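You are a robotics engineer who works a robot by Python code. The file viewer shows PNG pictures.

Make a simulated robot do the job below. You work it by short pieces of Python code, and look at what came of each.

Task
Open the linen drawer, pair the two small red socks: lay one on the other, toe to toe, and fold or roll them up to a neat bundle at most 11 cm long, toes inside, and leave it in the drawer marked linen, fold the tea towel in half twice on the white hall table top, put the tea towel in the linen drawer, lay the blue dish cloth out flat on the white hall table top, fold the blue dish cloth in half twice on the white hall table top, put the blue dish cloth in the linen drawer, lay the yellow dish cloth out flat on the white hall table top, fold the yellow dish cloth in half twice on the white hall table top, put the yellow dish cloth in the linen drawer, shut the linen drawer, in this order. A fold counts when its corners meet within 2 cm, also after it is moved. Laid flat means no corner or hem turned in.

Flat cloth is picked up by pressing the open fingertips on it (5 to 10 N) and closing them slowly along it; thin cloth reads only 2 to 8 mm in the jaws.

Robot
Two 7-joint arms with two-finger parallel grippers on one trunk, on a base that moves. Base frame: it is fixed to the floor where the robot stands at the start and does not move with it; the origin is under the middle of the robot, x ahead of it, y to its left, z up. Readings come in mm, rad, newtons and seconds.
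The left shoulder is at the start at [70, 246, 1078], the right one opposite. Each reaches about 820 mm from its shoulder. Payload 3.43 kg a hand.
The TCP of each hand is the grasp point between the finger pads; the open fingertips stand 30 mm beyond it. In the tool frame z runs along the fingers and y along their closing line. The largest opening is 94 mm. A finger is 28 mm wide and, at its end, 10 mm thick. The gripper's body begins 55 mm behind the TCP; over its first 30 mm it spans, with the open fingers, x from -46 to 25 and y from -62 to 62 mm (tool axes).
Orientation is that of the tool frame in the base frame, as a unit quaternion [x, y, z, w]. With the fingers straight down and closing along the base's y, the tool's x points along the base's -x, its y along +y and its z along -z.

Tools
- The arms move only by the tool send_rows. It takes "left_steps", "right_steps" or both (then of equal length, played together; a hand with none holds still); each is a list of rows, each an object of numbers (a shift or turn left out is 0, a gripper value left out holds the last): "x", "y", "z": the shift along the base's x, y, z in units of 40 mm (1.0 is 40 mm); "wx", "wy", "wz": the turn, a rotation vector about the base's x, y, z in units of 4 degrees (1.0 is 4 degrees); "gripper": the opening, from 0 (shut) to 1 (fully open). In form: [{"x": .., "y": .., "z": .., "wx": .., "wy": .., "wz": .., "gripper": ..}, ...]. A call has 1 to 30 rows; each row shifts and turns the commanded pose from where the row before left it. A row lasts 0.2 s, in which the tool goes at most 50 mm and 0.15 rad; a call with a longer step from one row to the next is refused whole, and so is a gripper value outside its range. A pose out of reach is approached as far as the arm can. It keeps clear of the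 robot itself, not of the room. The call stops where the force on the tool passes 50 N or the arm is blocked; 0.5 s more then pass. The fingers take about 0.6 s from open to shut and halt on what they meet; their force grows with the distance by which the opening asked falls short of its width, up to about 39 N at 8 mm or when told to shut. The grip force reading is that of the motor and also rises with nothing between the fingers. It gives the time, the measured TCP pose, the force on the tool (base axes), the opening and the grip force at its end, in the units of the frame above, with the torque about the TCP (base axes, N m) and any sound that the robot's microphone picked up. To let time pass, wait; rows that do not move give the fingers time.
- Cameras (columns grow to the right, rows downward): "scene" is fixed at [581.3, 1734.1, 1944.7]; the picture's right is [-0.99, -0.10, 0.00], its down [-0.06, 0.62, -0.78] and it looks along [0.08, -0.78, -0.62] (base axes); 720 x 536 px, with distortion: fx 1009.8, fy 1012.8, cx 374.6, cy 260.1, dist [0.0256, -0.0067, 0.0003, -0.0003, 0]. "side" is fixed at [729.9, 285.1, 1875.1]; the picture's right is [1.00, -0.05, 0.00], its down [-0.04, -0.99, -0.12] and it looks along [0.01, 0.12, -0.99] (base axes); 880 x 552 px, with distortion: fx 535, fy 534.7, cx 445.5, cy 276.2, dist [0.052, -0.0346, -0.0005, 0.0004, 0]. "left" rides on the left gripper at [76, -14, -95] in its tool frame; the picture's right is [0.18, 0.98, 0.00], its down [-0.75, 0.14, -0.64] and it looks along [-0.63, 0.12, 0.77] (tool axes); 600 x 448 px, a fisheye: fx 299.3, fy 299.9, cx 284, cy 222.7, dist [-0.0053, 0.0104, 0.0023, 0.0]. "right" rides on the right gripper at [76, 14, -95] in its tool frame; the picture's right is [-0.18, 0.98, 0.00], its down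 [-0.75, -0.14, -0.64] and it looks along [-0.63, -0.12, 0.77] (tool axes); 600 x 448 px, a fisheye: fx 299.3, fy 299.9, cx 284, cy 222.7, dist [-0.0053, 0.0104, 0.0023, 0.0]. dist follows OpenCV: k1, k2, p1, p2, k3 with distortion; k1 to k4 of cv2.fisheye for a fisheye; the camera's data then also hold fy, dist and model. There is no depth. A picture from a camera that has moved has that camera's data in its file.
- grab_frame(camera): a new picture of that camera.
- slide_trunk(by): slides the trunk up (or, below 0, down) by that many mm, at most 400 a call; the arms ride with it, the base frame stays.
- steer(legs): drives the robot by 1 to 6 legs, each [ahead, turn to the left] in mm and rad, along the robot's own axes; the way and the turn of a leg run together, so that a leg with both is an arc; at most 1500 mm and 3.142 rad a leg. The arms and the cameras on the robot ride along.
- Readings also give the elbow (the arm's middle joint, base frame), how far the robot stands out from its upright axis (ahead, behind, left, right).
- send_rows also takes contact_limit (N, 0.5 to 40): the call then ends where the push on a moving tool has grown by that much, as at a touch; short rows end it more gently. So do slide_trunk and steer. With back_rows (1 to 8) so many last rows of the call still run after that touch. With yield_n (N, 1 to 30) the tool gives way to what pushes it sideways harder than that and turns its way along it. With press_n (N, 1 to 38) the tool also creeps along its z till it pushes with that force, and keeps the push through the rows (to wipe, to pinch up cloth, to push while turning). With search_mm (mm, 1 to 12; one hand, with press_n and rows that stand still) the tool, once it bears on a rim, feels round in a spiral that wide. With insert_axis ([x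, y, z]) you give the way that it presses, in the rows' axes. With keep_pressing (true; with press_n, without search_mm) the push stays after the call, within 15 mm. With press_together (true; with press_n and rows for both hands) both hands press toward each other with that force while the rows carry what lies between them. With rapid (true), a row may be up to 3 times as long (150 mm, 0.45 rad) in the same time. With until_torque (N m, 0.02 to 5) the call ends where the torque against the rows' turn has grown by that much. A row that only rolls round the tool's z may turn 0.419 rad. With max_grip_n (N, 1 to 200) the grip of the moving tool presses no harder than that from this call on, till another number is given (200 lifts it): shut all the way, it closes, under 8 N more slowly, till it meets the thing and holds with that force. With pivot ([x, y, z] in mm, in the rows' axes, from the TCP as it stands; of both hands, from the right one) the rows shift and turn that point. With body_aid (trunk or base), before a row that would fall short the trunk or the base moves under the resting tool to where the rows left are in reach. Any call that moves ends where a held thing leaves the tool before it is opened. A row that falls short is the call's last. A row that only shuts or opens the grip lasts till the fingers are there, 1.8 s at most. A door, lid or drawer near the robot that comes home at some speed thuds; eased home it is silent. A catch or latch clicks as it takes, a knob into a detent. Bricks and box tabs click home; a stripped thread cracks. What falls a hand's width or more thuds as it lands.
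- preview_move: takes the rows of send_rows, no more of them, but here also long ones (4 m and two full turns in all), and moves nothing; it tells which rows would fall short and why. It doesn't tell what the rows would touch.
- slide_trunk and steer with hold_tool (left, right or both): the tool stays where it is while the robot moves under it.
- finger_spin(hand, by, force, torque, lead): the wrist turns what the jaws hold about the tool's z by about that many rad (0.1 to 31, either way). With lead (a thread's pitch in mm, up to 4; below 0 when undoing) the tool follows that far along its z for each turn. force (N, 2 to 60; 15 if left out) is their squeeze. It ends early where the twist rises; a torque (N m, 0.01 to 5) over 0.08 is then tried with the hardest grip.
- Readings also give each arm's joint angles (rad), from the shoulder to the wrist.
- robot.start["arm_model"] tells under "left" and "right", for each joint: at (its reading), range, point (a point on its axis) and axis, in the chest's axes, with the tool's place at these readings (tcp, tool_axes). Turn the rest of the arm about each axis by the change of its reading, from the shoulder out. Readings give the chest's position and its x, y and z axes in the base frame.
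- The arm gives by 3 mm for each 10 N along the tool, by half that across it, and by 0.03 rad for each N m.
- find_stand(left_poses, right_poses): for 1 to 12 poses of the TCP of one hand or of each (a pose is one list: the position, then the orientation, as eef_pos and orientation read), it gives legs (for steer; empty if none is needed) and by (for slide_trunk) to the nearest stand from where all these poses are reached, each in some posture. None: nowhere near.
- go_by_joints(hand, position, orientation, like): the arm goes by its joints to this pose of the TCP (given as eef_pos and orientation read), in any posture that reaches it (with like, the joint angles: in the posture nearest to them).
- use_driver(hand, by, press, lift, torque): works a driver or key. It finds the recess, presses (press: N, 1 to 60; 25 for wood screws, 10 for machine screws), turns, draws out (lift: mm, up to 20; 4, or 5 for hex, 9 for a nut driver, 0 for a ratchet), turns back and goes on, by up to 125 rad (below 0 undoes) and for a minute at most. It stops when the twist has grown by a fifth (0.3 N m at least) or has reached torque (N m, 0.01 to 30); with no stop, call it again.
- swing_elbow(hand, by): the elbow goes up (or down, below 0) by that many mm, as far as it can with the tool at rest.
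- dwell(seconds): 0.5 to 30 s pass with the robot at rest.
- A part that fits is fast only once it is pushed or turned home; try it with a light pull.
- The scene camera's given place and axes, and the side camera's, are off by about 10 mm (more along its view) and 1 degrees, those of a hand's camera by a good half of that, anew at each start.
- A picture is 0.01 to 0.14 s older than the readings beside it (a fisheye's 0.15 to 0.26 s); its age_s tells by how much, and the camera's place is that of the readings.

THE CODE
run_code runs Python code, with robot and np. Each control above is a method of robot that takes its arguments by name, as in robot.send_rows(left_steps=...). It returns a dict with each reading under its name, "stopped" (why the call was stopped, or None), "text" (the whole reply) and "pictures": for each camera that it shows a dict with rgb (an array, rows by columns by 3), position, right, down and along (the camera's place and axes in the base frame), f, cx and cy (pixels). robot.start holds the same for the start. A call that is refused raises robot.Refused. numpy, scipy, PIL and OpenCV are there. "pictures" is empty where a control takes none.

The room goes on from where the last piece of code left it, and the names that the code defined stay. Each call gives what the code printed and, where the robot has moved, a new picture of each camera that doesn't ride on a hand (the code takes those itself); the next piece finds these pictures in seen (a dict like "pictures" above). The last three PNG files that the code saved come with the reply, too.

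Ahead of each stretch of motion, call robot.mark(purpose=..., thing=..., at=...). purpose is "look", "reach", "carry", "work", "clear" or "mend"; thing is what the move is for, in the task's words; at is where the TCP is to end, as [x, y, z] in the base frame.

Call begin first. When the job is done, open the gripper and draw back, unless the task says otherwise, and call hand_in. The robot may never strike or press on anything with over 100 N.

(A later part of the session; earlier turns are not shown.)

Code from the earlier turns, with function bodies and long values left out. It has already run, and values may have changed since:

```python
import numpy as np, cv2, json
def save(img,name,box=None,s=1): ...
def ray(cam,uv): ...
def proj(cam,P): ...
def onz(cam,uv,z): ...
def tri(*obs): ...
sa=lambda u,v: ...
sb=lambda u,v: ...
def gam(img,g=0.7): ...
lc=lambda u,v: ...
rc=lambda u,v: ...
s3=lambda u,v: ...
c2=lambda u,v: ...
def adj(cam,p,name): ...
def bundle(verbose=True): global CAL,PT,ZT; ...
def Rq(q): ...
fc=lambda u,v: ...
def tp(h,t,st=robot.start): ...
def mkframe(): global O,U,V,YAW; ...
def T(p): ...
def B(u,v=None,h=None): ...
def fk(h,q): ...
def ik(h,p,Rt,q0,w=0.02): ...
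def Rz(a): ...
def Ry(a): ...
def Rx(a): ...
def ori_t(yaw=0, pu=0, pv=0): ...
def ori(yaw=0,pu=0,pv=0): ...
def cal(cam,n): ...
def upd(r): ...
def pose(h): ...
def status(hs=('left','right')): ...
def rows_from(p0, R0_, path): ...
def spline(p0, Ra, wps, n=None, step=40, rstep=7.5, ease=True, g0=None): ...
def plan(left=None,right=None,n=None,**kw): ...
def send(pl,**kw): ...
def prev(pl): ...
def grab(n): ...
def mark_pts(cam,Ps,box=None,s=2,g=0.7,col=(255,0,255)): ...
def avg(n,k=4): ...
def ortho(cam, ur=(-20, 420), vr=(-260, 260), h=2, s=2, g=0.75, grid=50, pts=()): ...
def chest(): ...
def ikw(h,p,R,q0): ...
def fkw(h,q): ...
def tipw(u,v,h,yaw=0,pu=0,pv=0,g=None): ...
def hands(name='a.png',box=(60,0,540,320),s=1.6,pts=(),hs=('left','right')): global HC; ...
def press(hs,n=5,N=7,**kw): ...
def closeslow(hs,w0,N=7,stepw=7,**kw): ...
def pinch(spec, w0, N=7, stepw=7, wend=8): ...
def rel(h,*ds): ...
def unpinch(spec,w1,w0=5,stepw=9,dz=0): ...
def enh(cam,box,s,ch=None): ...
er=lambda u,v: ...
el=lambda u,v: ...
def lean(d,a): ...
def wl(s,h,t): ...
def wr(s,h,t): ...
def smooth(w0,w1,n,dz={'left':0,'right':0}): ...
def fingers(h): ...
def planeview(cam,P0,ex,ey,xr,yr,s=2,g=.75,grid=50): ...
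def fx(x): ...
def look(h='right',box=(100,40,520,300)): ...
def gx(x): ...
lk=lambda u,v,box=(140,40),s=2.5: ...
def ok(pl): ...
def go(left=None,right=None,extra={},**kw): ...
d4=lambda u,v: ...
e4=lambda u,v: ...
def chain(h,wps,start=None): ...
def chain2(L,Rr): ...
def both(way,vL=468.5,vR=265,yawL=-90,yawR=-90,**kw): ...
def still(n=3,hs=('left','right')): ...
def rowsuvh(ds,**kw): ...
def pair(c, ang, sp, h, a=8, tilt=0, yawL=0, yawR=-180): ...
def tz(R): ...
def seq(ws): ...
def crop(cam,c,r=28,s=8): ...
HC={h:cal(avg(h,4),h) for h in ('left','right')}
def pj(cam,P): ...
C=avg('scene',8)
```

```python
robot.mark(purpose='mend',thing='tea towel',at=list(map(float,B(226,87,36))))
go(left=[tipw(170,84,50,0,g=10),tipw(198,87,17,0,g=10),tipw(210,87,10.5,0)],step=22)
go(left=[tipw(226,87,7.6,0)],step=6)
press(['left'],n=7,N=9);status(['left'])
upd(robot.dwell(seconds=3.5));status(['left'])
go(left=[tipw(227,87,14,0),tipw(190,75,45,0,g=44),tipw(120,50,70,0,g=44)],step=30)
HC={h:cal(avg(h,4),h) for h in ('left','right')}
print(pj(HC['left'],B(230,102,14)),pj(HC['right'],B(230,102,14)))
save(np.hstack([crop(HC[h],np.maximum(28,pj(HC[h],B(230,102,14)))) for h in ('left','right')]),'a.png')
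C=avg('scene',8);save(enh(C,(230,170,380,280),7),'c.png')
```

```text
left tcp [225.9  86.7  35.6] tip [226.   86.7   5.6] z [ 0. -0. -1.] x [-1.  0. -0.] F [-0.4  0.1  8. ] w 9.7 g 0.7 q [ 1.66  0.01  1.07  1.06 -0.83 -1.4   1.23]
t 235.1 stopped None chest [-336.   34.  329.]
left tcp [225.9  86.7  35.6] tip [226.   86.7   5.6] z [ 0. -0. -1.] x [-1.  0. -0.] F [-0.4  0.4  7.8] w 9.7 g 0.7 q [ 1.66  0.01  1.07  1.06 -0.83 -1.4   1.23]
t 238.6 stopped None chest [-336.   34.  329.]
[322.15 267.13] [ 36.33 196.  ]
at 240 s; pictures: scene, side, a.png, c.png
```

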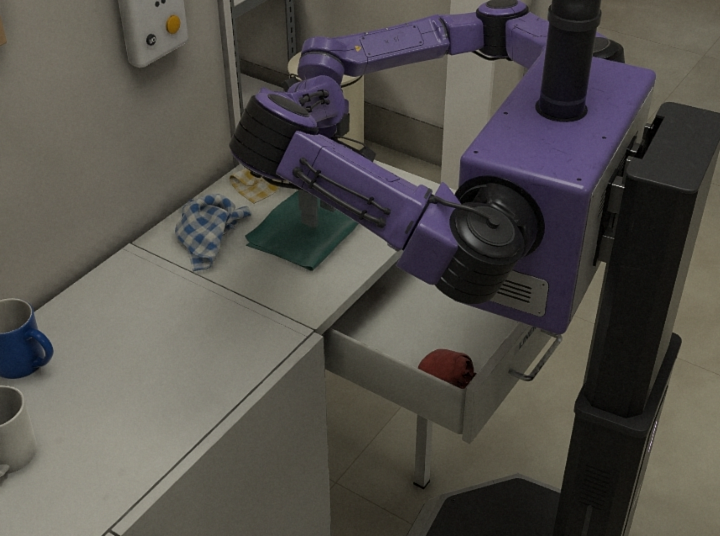

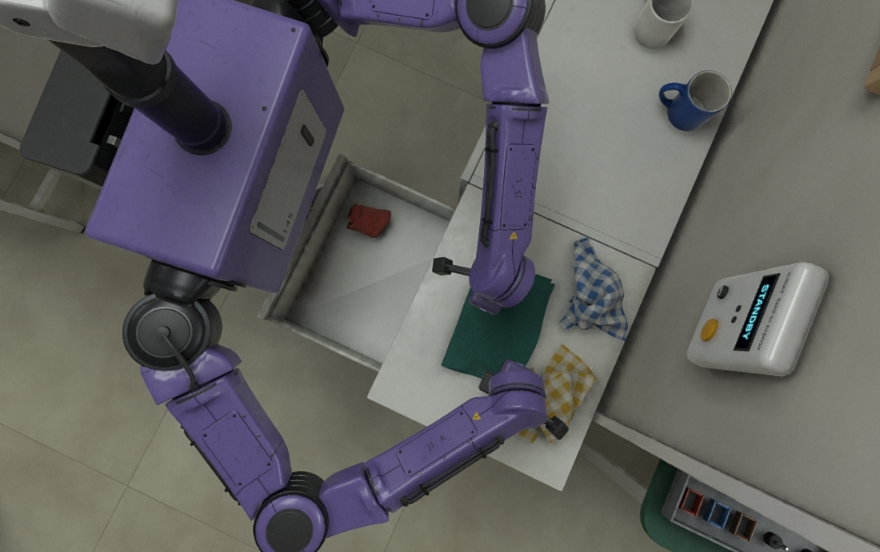

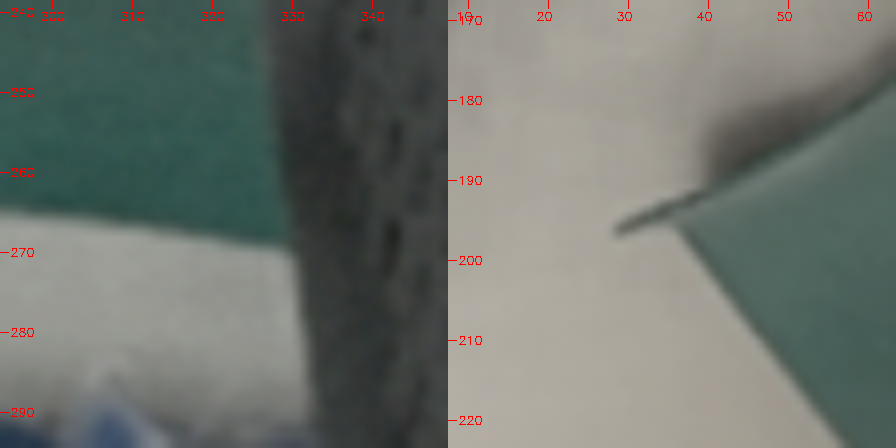

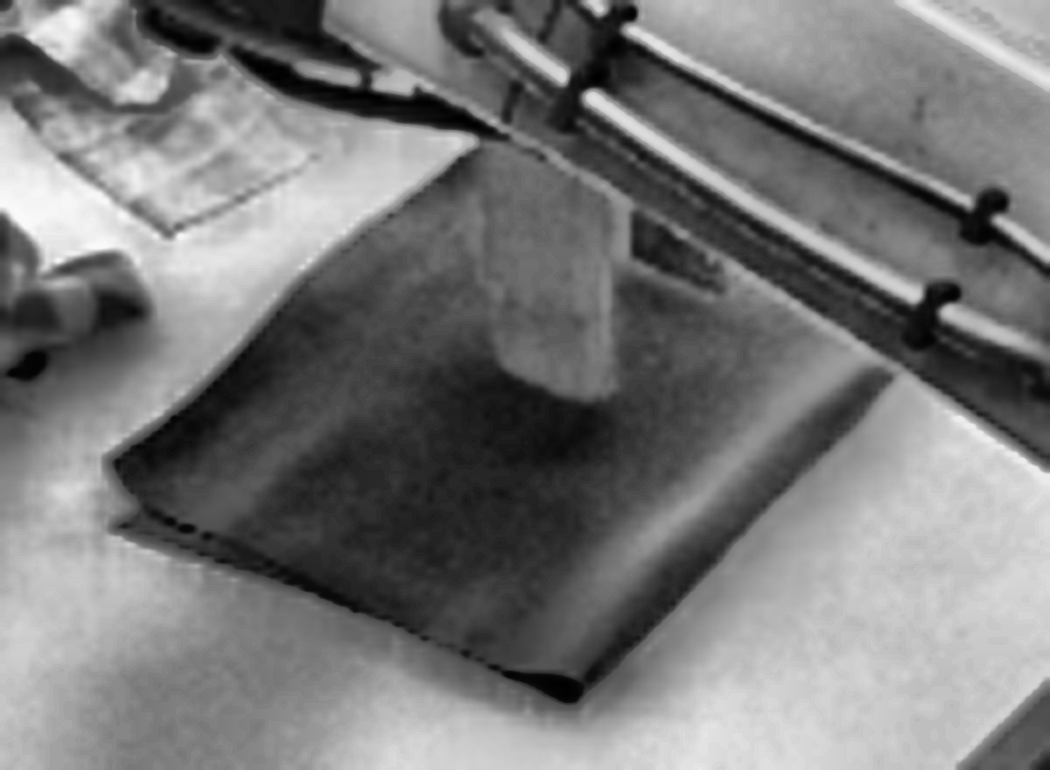

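```python
Cc=cal(C,'scene');S=cal(avg('side',4),'side')
p,res=tri((Cc,(245.1-.4,235.6-.4)),(HC['right'],(28.5,196.7)));print('topL',T(p).round(1),res)
print('lowL',T(onz(Cc,(245.7-.4,245-.4),ZT+4)).round(1),'foldL',T(onz(Cc,(230+578/7-.4,170+692/7-.4),ZT+7)).round(1))
save(np.hstack([ortho(HC[h],(70,270),(-150,140),h=6,s=3) for h in ('left','right')]),'b.png')
save(np.hstack([mark_pts(HC[h],[],(0,40,450,330),2) for h in ('left','right')]),'a.png')
```

```text
topL [232.9 113.4  14.3] [1.3 1.3]
lowL [225.6 123.9   4. ] foldL [ 87.9 114.1   7. ]
at 240 s; pictures: b.png, a.png
```

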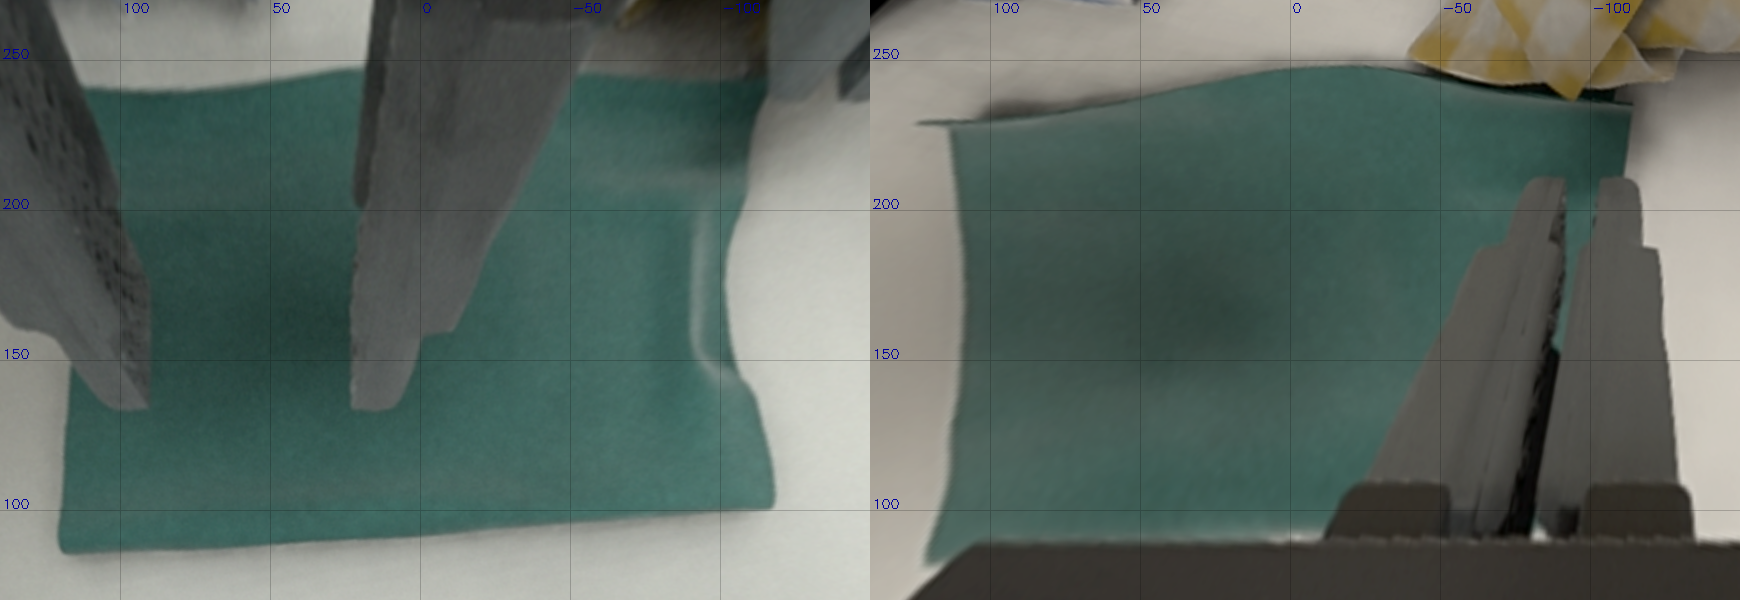

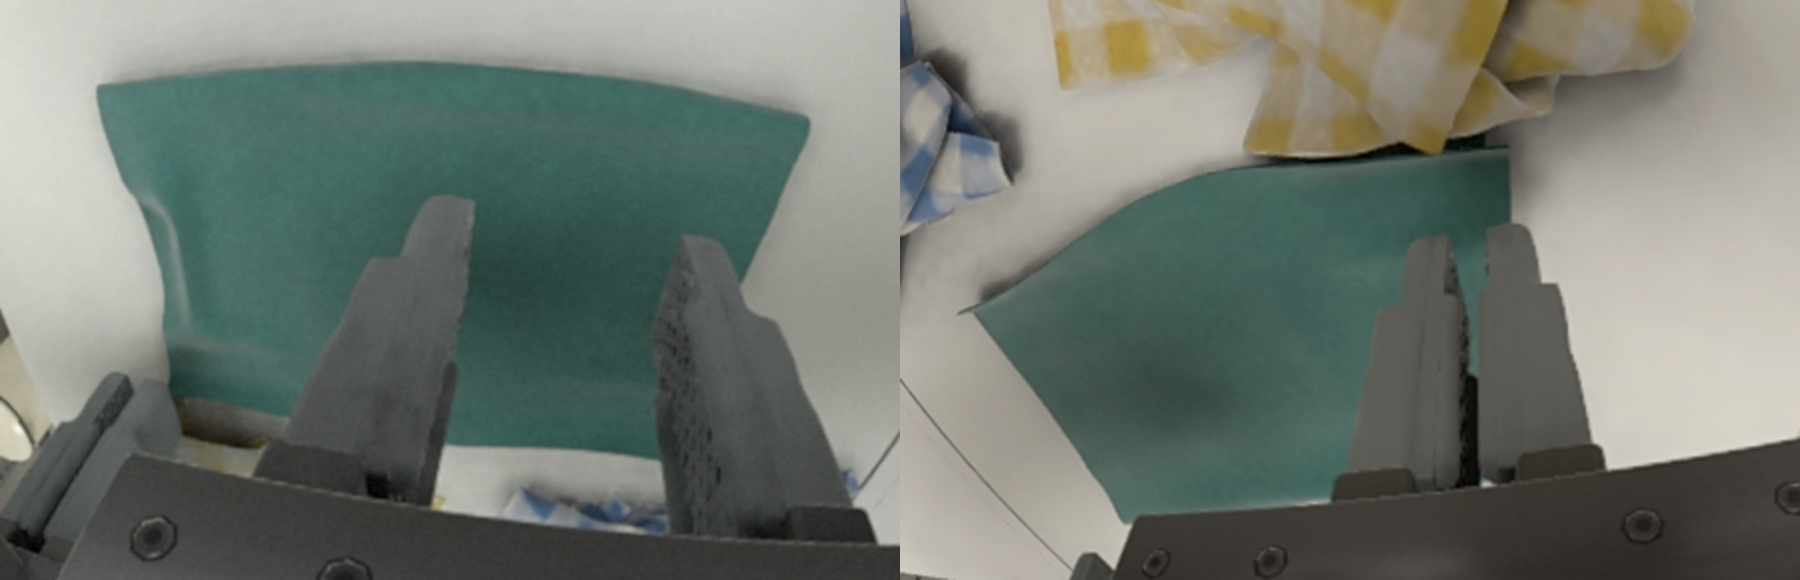

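```python
robot.mark(purpose='reach',thing='tea towel',at=list(map(float,B(214,1.4,36))))
l,r=pair((163,0.1),1.5,102,11,2)
l1,r1=pair((163,0.1),1.5,106,38,2)
go(left=[(*l1,44),(*l,44)],right=[tipw(216,-50,52,-179,g=44),(*r1,44),(*r,44)],step=25)
status(['left','right'])
press(['left','right'],n=6,N=9)
status(['left','right'])
hands('a.png',box=(60,0,540,320),s=1.8)
```

```text
left tcp [111.2  -0.9  41.7] tip [112.   -1.   11.7] z [ 0.03 -0.   -1.  ] x [-1.   -0.03 -0.03] F [-0.1 -0.6  0.2] w 43.6 g 0.0 q [ 1.82 -0.08  1.03  1.47 -0.91 -1.23  1.64]
right tcp [215.2   2.   40.7] tip [214.    1.9  10.7] z [-0.04 -0.   -1.  ] x [ 1.    0.02 -0.04] F [0.  0.1 0.3] w 43.9 g 0.1 q [1.31 0.48 1.65 1.43 0.8  1.84 0.47]
t 242.0 stopped None chest [-335.   35.  329.]
left tcp [111.4  -1.4  35.4] tip [112.3  -1.4   5.4] z [ 0.03 -0.   -1.  ] x [-1.   -0.03 -0.03] F [1.2 1.2 9.4] w 43.9 g 0.6 q [ 1.81 -0.09  1.02  1.45 -0.91 -1.22  1.64]
right tcp [214.6   1.6  35.1] tip [213.7   1.5   5.1] z [-0.03 -0.   -1.  ] x [ 1.    0.02 -0.03] F [-0.8 -1.3 10.5] w 43.9 g 0.0 q [1.3  0.48 1.65 1.43 0.79 1.82 0.48]
t 243.6 stopped None chest [-337.   34.  329.]
at 244 s; pictures: scene, side, a.png
```

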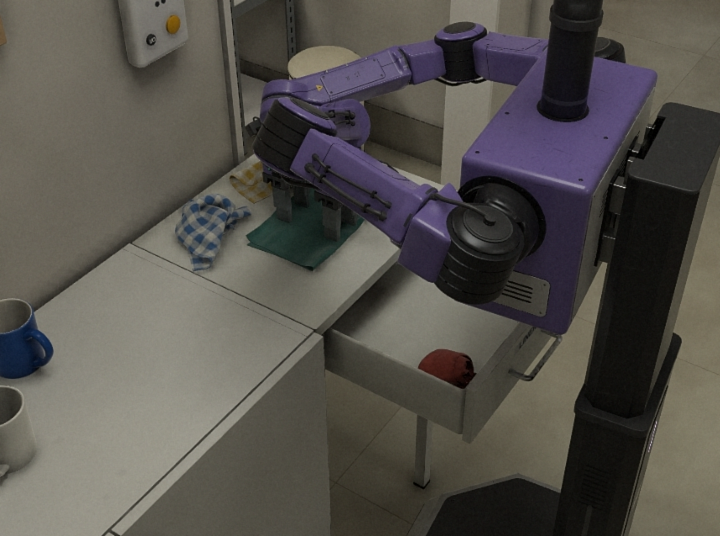

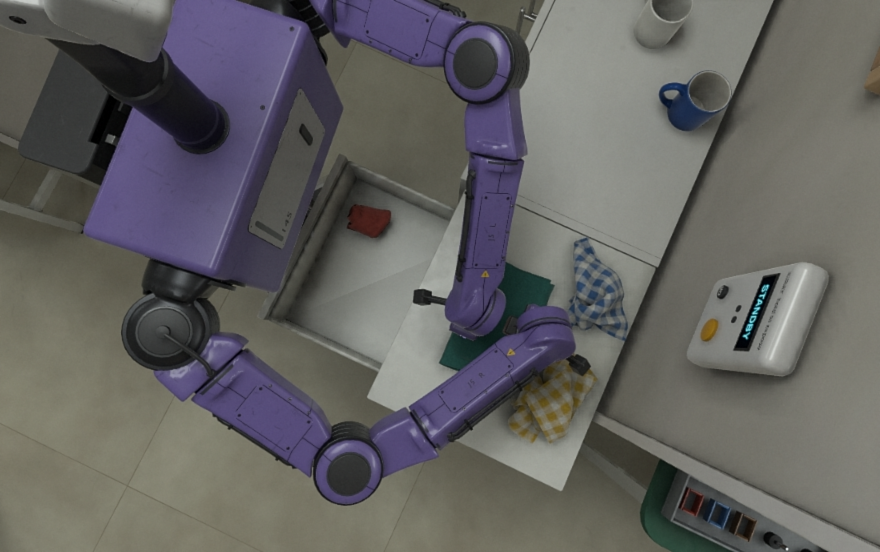

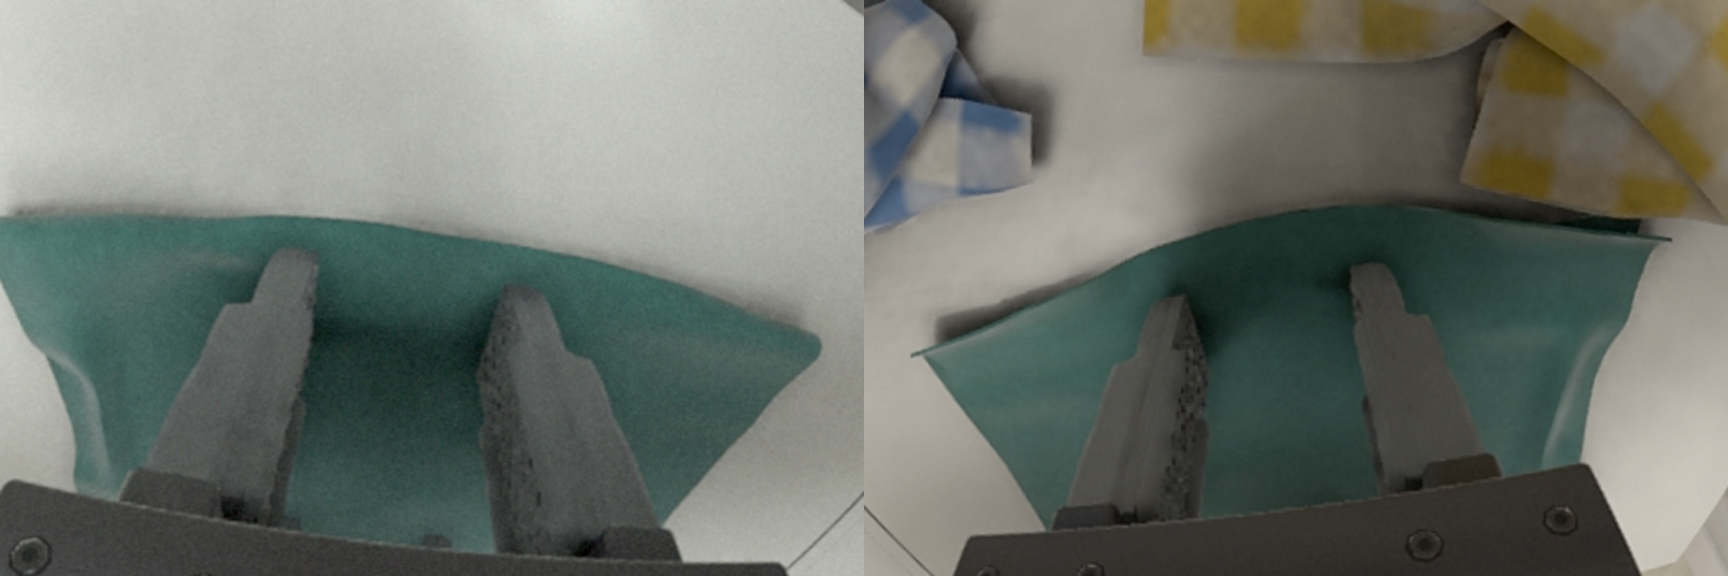

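```python
robot.mark(purpose='work',thing='tea towel',at=list(map(float,B(214,1.4,36))))
pinch({'left':None,'right':None},44,N=9,stepw=5)
status(['left','right'])
hands('a.png',box=(60,0,540,320),s=1.8)
C=avg('scene',4);save(enh(C,(230,170,380,280),7),'c.png')
```

```text
left tcp [110.5  -1.3  35.5] tip [111.5  -1.4   5.5] z [ 0.03 -0.   -1.  ] x [-1.   -0.03 -0.03] F [ 1.1  0.1 10. ] w 7.9 g 16.2 q [ 1.82 -0.09  1.01  1.46 -0.92 -1.21  1.64]
right tcp [214.1   2.5  35.3] tip [213.3   2.2   5.3] z [-0.03 -0.01 -1.  ] x [ 1.    0.03 -0.03] F [ 0.1 -0.8  8.2] w 4.7 g 7.6 q [1.3  0.48 1.64 1.43 0.79 1.83 0.48]
t 251.4 stopped None chest [-337.   35.  329.]
at 251 s; pictures: scene, side, a.png, c.png
```

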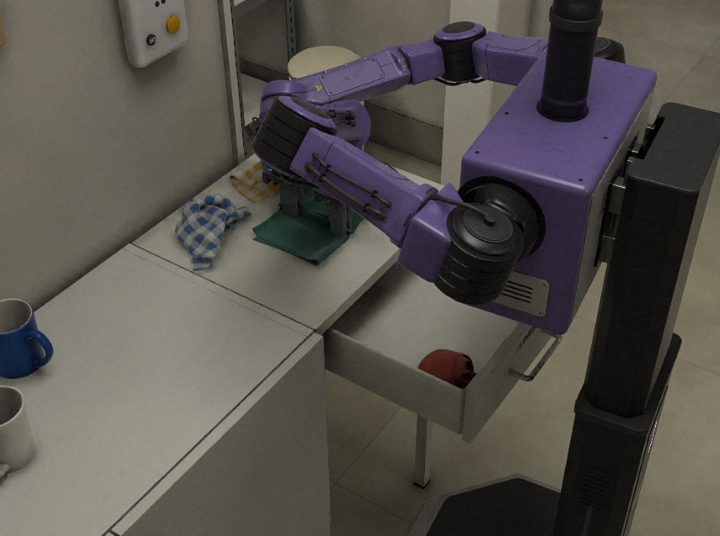

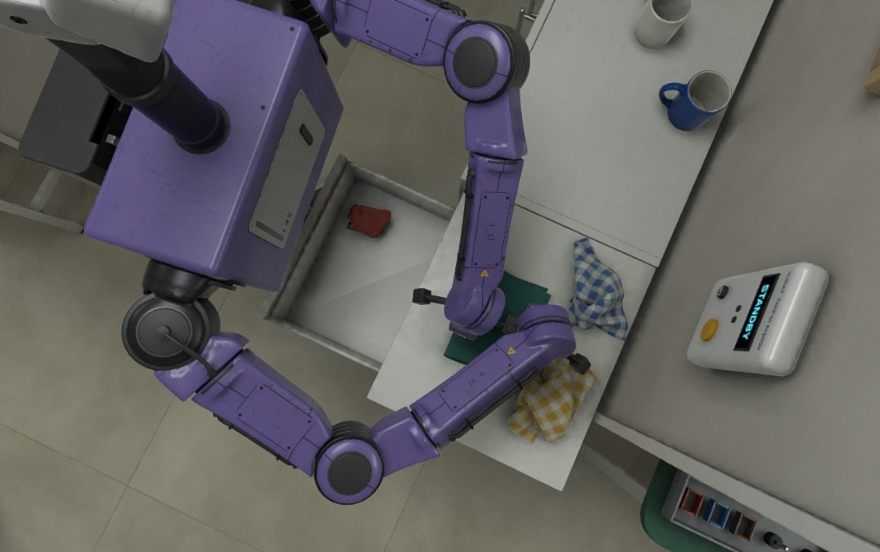

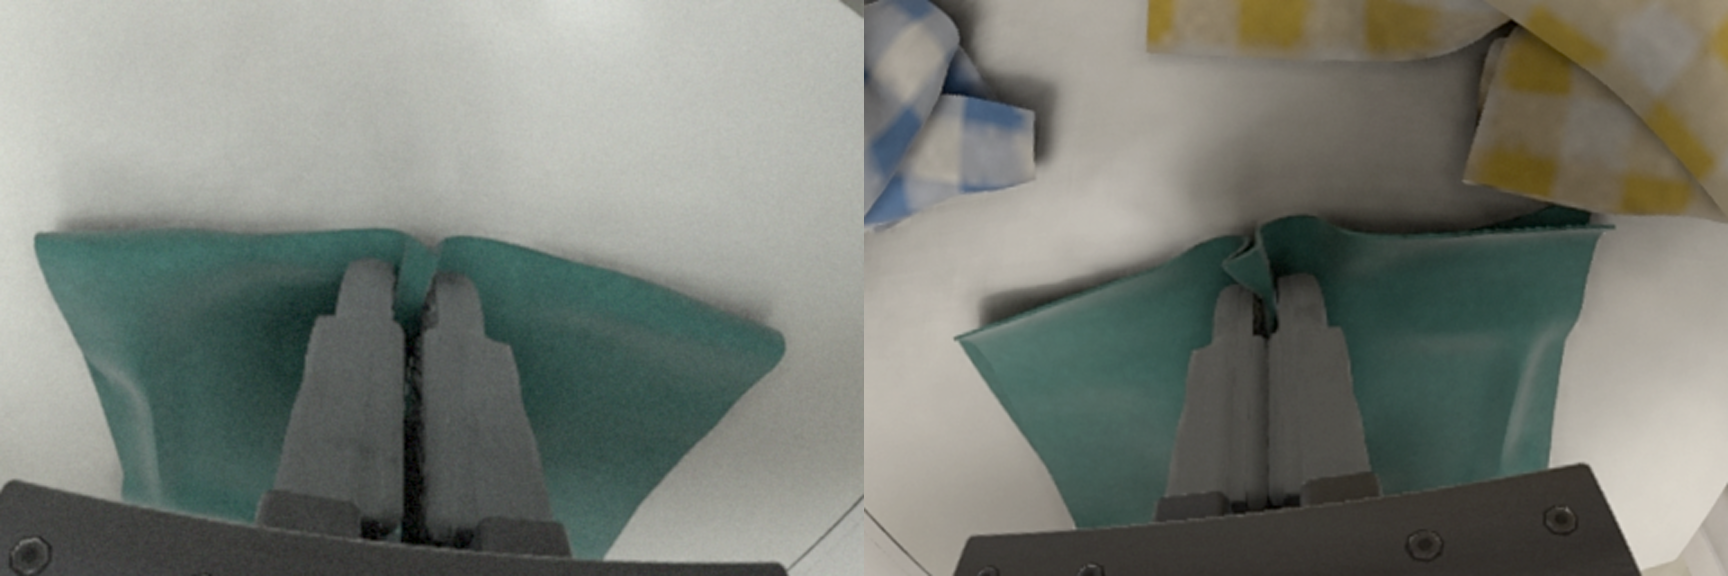

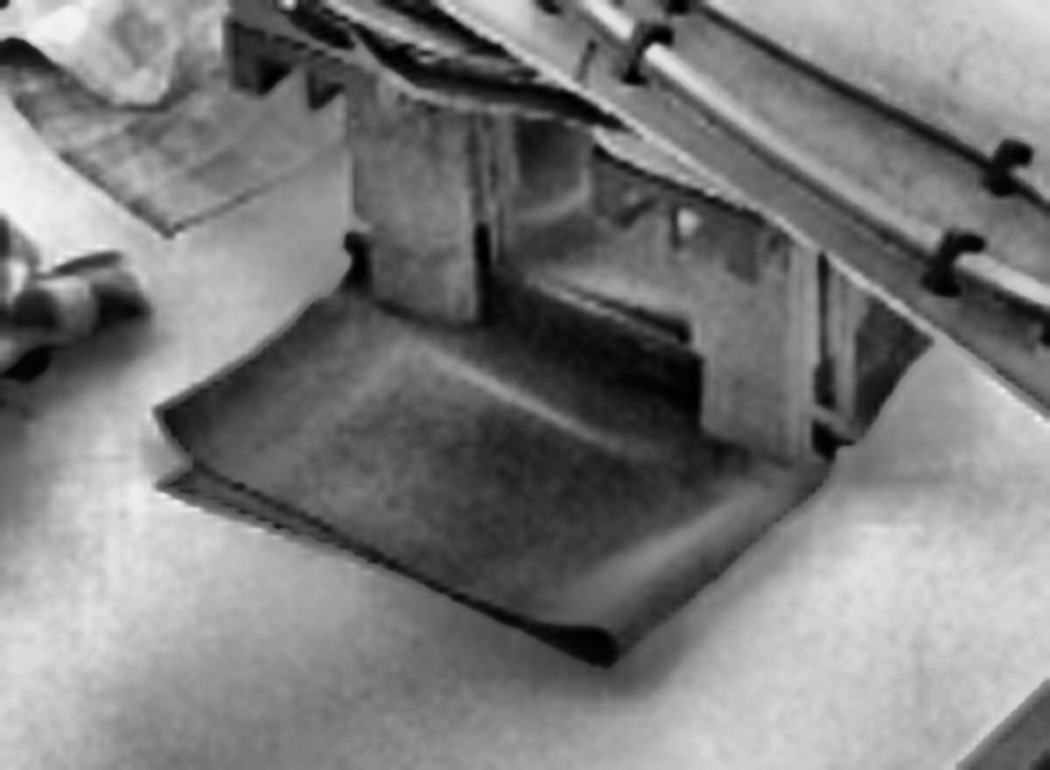

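```python
def gop(ws,extra={},**kw):
    P=[pair(*w) for w in ws];return go(left=[p[0] for p in P],right=[p[1] for p in P],extra=extra,**kw)
robot.mark(purpose='work',thing='tea towel',at=list(map(float,B(196,20,140))))
gop([((162.5,0.4),1.5,102,22,2),((156,3),1.0,102,60,2)],step=16)
status(['left','right'])
hands('a.png',box=(60,0,540,320),s=1.8)
C=avg('scene',4);save(enh(C,(230,150,380,280),7),'c.png')
```

```text
left tcp [104.7   1.9  85.5] tip [105.5   1.9  55.5] z [ 0.03  0.   -1.  ] x [-1.   -0.02 -0.03] F [-0.3 -1.3 -0.8] w 7.9 g 15.4 q [ 1.93 -0.04  1.07  1.54 -0.82 -1.28  1.66]
right tcp [208.3   2.9  85.2] tip [207.    3.   55.2] z [-0.04  0.   -1.  ] x [ 1.    0.02 -0.04] F [-0.5  0.5 -0.3] w 4.3 g 5.5 q [1.39 0.51 1.66 1.5  0.83 1.92 0.47]
t 252.8 stopped None chest [-335.   34.  329.]
at 253 s; pictures: scene, side, a.png, c.png
```

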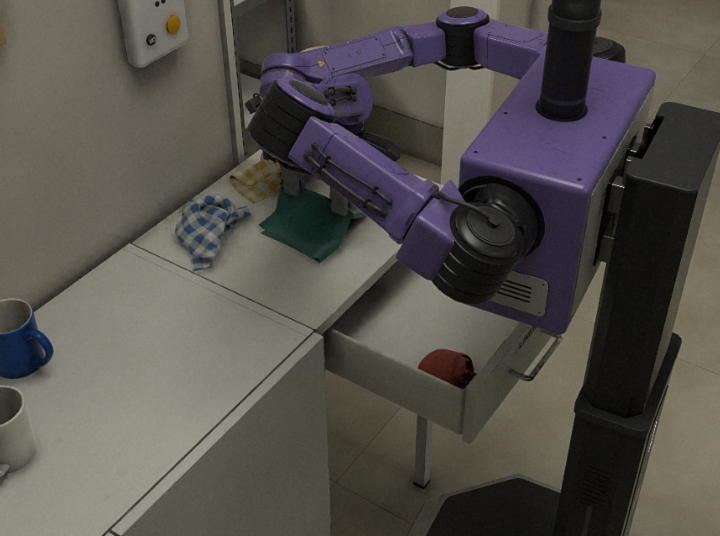

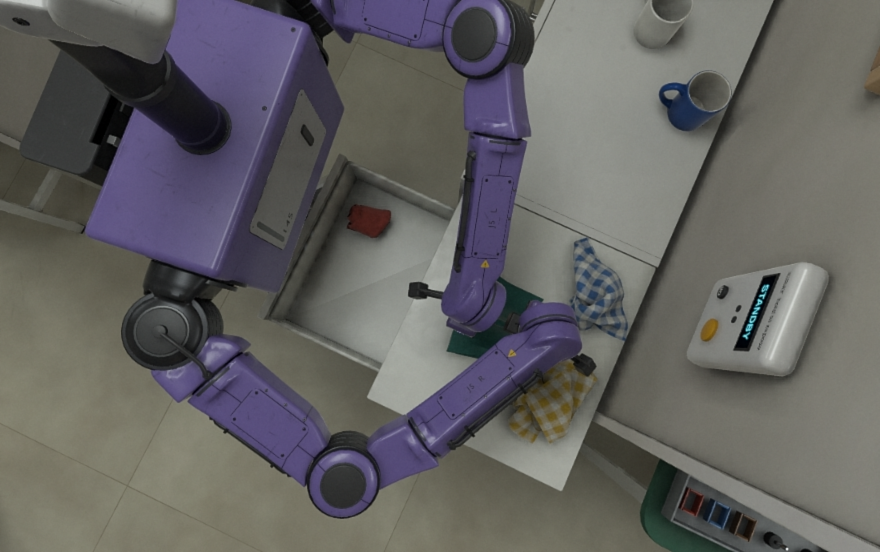

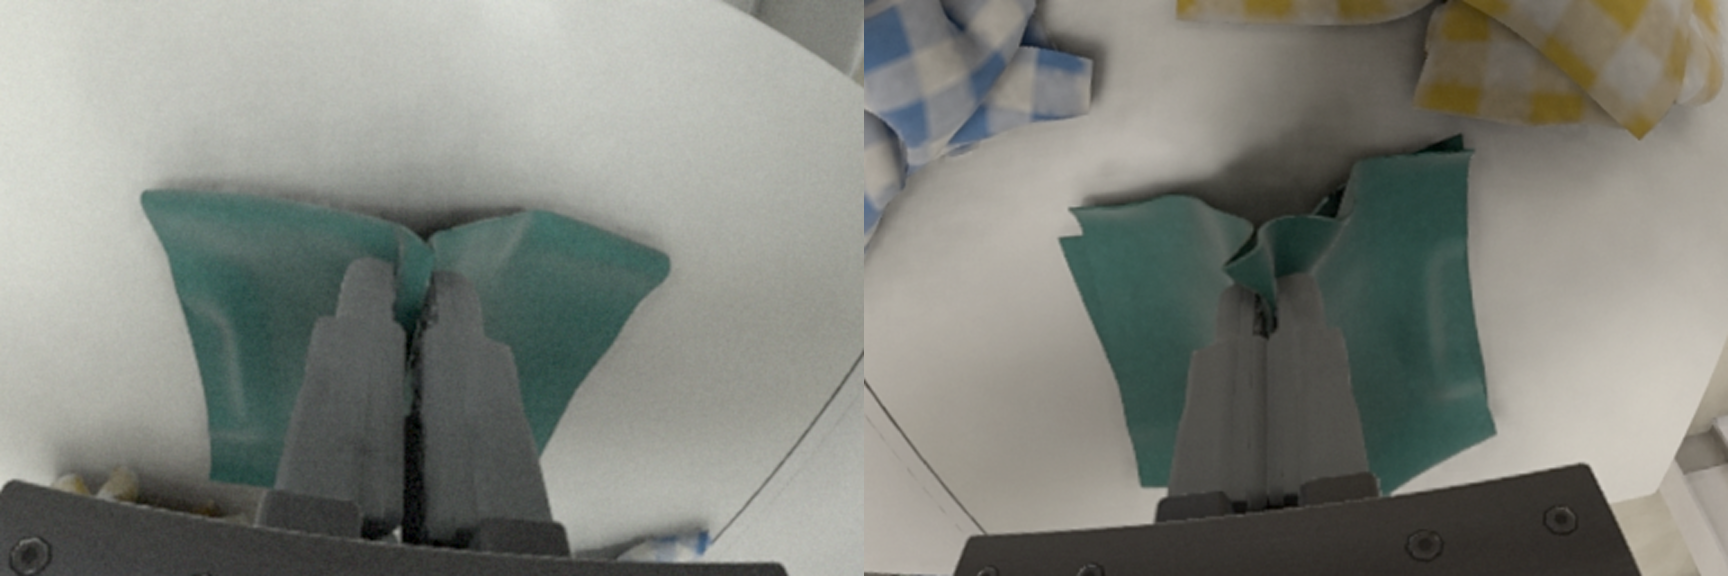

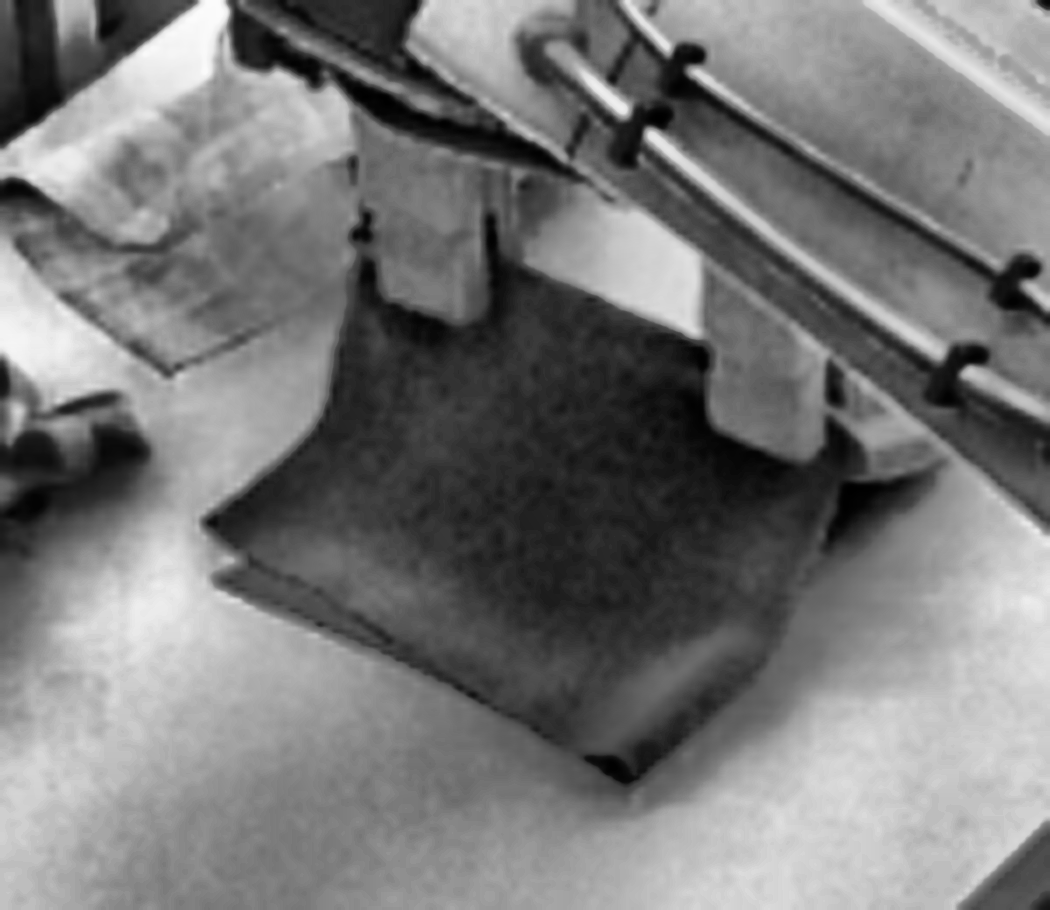

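```python
gop([((150,8),0.5,102,100,2),((143,40),0,102,120,2),((140,72),0,102,122,2)],step=20)
status(['left','right'])
hands('a.png',box=(60,0,540,320),s=1.8)
C=avg('scene',4);save(enh(C,(230,150,380,280),7),'c.png')
```

```text
left tcp [ 87.5  71.5 152.6] tip [ 88.5  71.6 122.6] z [ 0.04  0.   -1.  ] x [-1.   -0.   -0.04] F [ 0.5 -1.  -1. ] w 7.9 g 15.4 q [ 2.1   0.22  1.1   1.81 -0.76 -1.36  1.64]
right tcp [191.6  72.2 151.7] tip [190.5  72.4 121.7] z [-0.03  0.01 -1.  ] x [ 1.   -0.   -0.03] F [-0.2 -0.1  0.1] w 4.3 g 6.3 q [1.52 0.33 1.67 1.42 0.86 2.04 0.54]
t 254.8 stopped None chest [-335.   34.  329.]
at 256 s; pictures: scene, side, a.png, c.png
```

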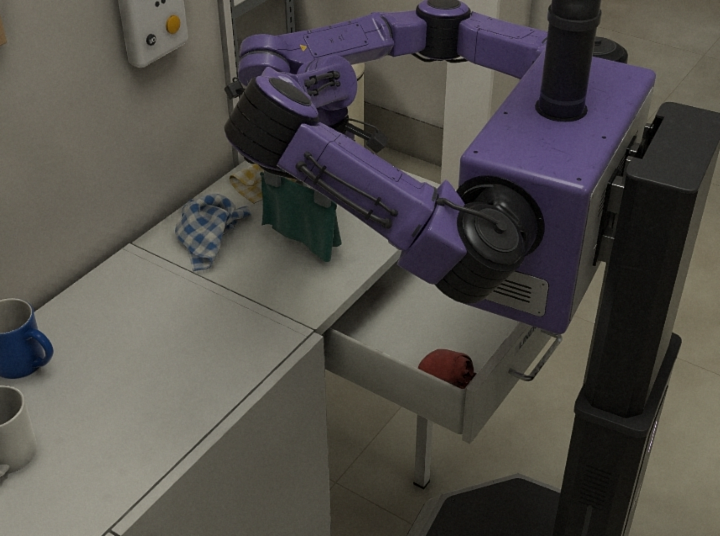

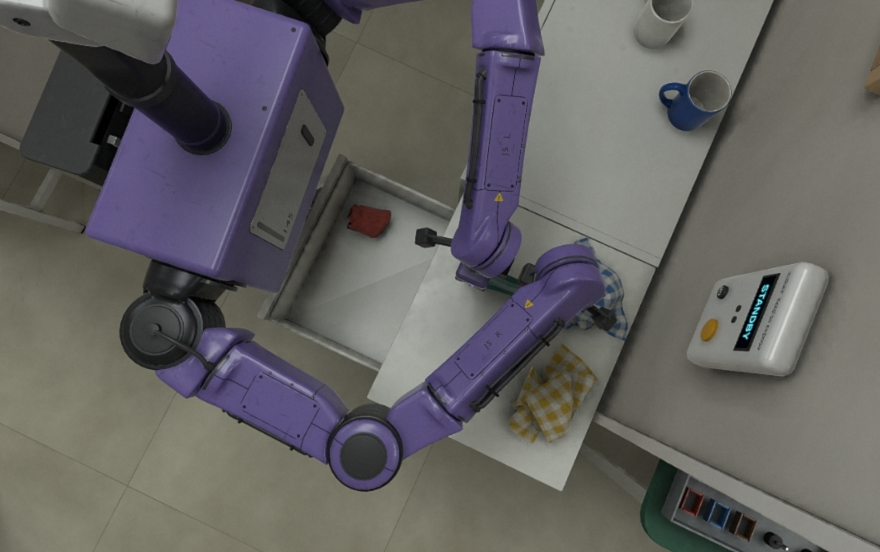

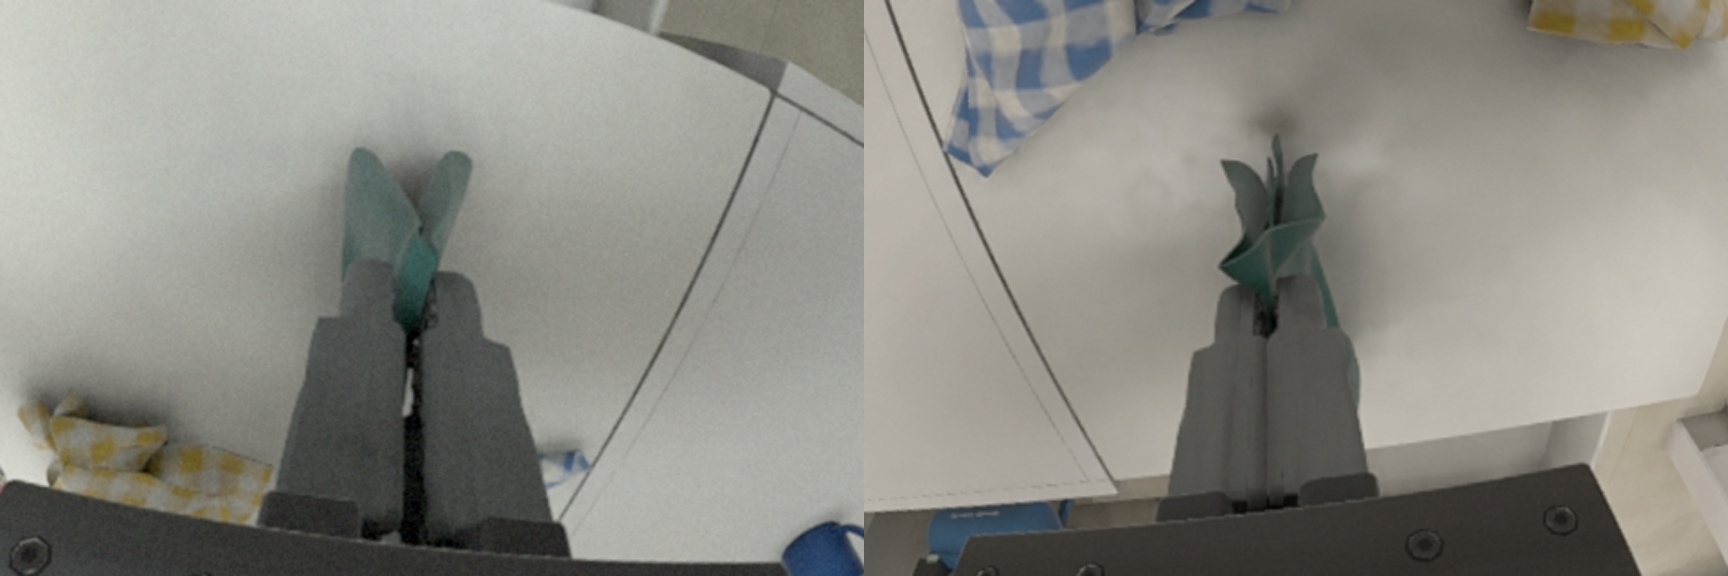

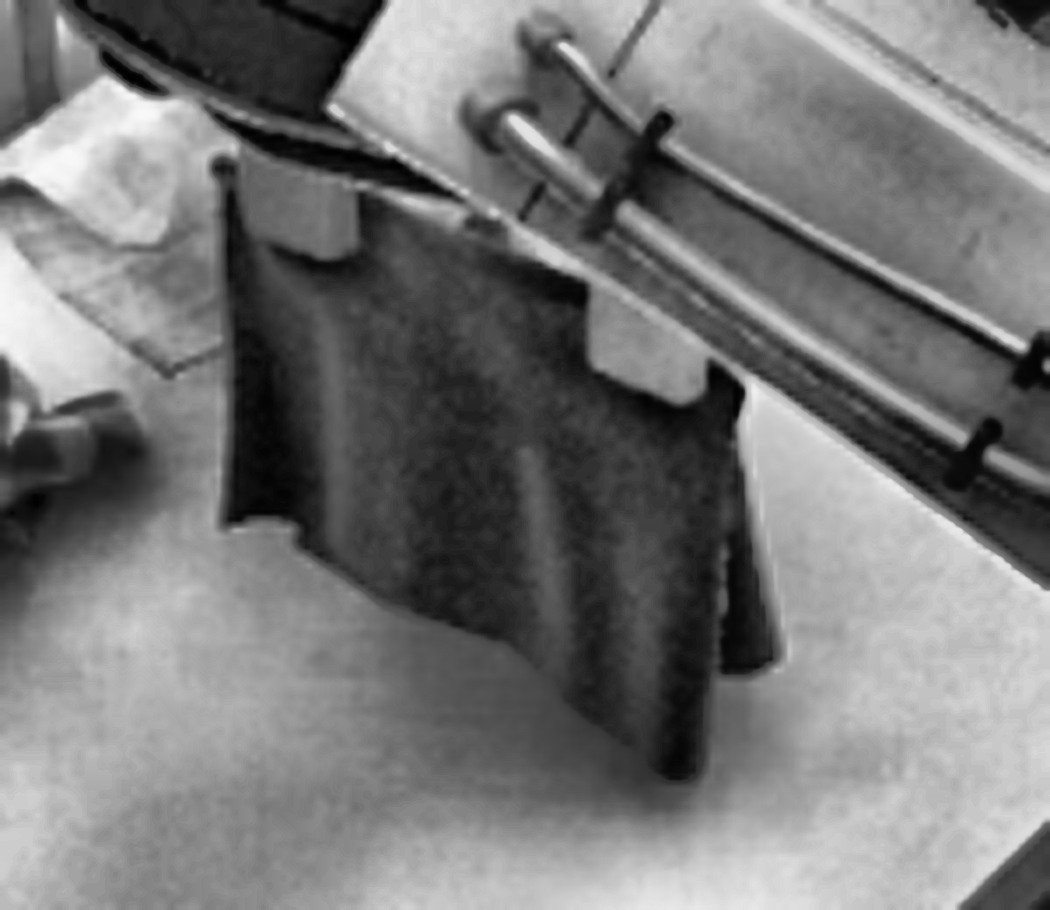

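```python
robot.mark(purpose='work',thing='tea towel',at=list(map(float,B(191,-75,44))))
gop([((140,62),0,102,101,2),((140,35),0,102,89,2),((140,0),0,102,66,2),((140,-35),0,102,39,2),((140,-60),0,102,20,2),((140,-75),0,102,14,2)],step=16)
status(['left','right'])
hands('a.png',box=(60,0,540,320),s=1.8)
C=avg('scene',4);save(enh(C,(230,150,400,280),6),'c.png')
```

```text
left tcp [ 88.  -74.6  43.4] tip [ 89.2 -74.6  13.4] z [ 0.04 -0.   -1.  ] x [-1.   -0.   -0.04] F [ 0.8 -0.  -0.2] w 7.9 g 15.8 q [ 1.8  -0.3   1.06  1.32 -0.85 -1.27  1.7 ]
right tcp [192.3 -75.1  44.1] tip [191.1 -75.3  14.1] z [-0.04 -0.01 -1.  ] x [ 1.   -0.   -0.04] F [-0.7  0.9  0.1] w 4.3 g 5.4 q [1.3  0.75 1.65 1.68 0.82 1.82 0.48]
t 258.8 stopped None chest [-335.   34.  329.]
at 259 s; pictures: scene, side, a.png, c.png
```

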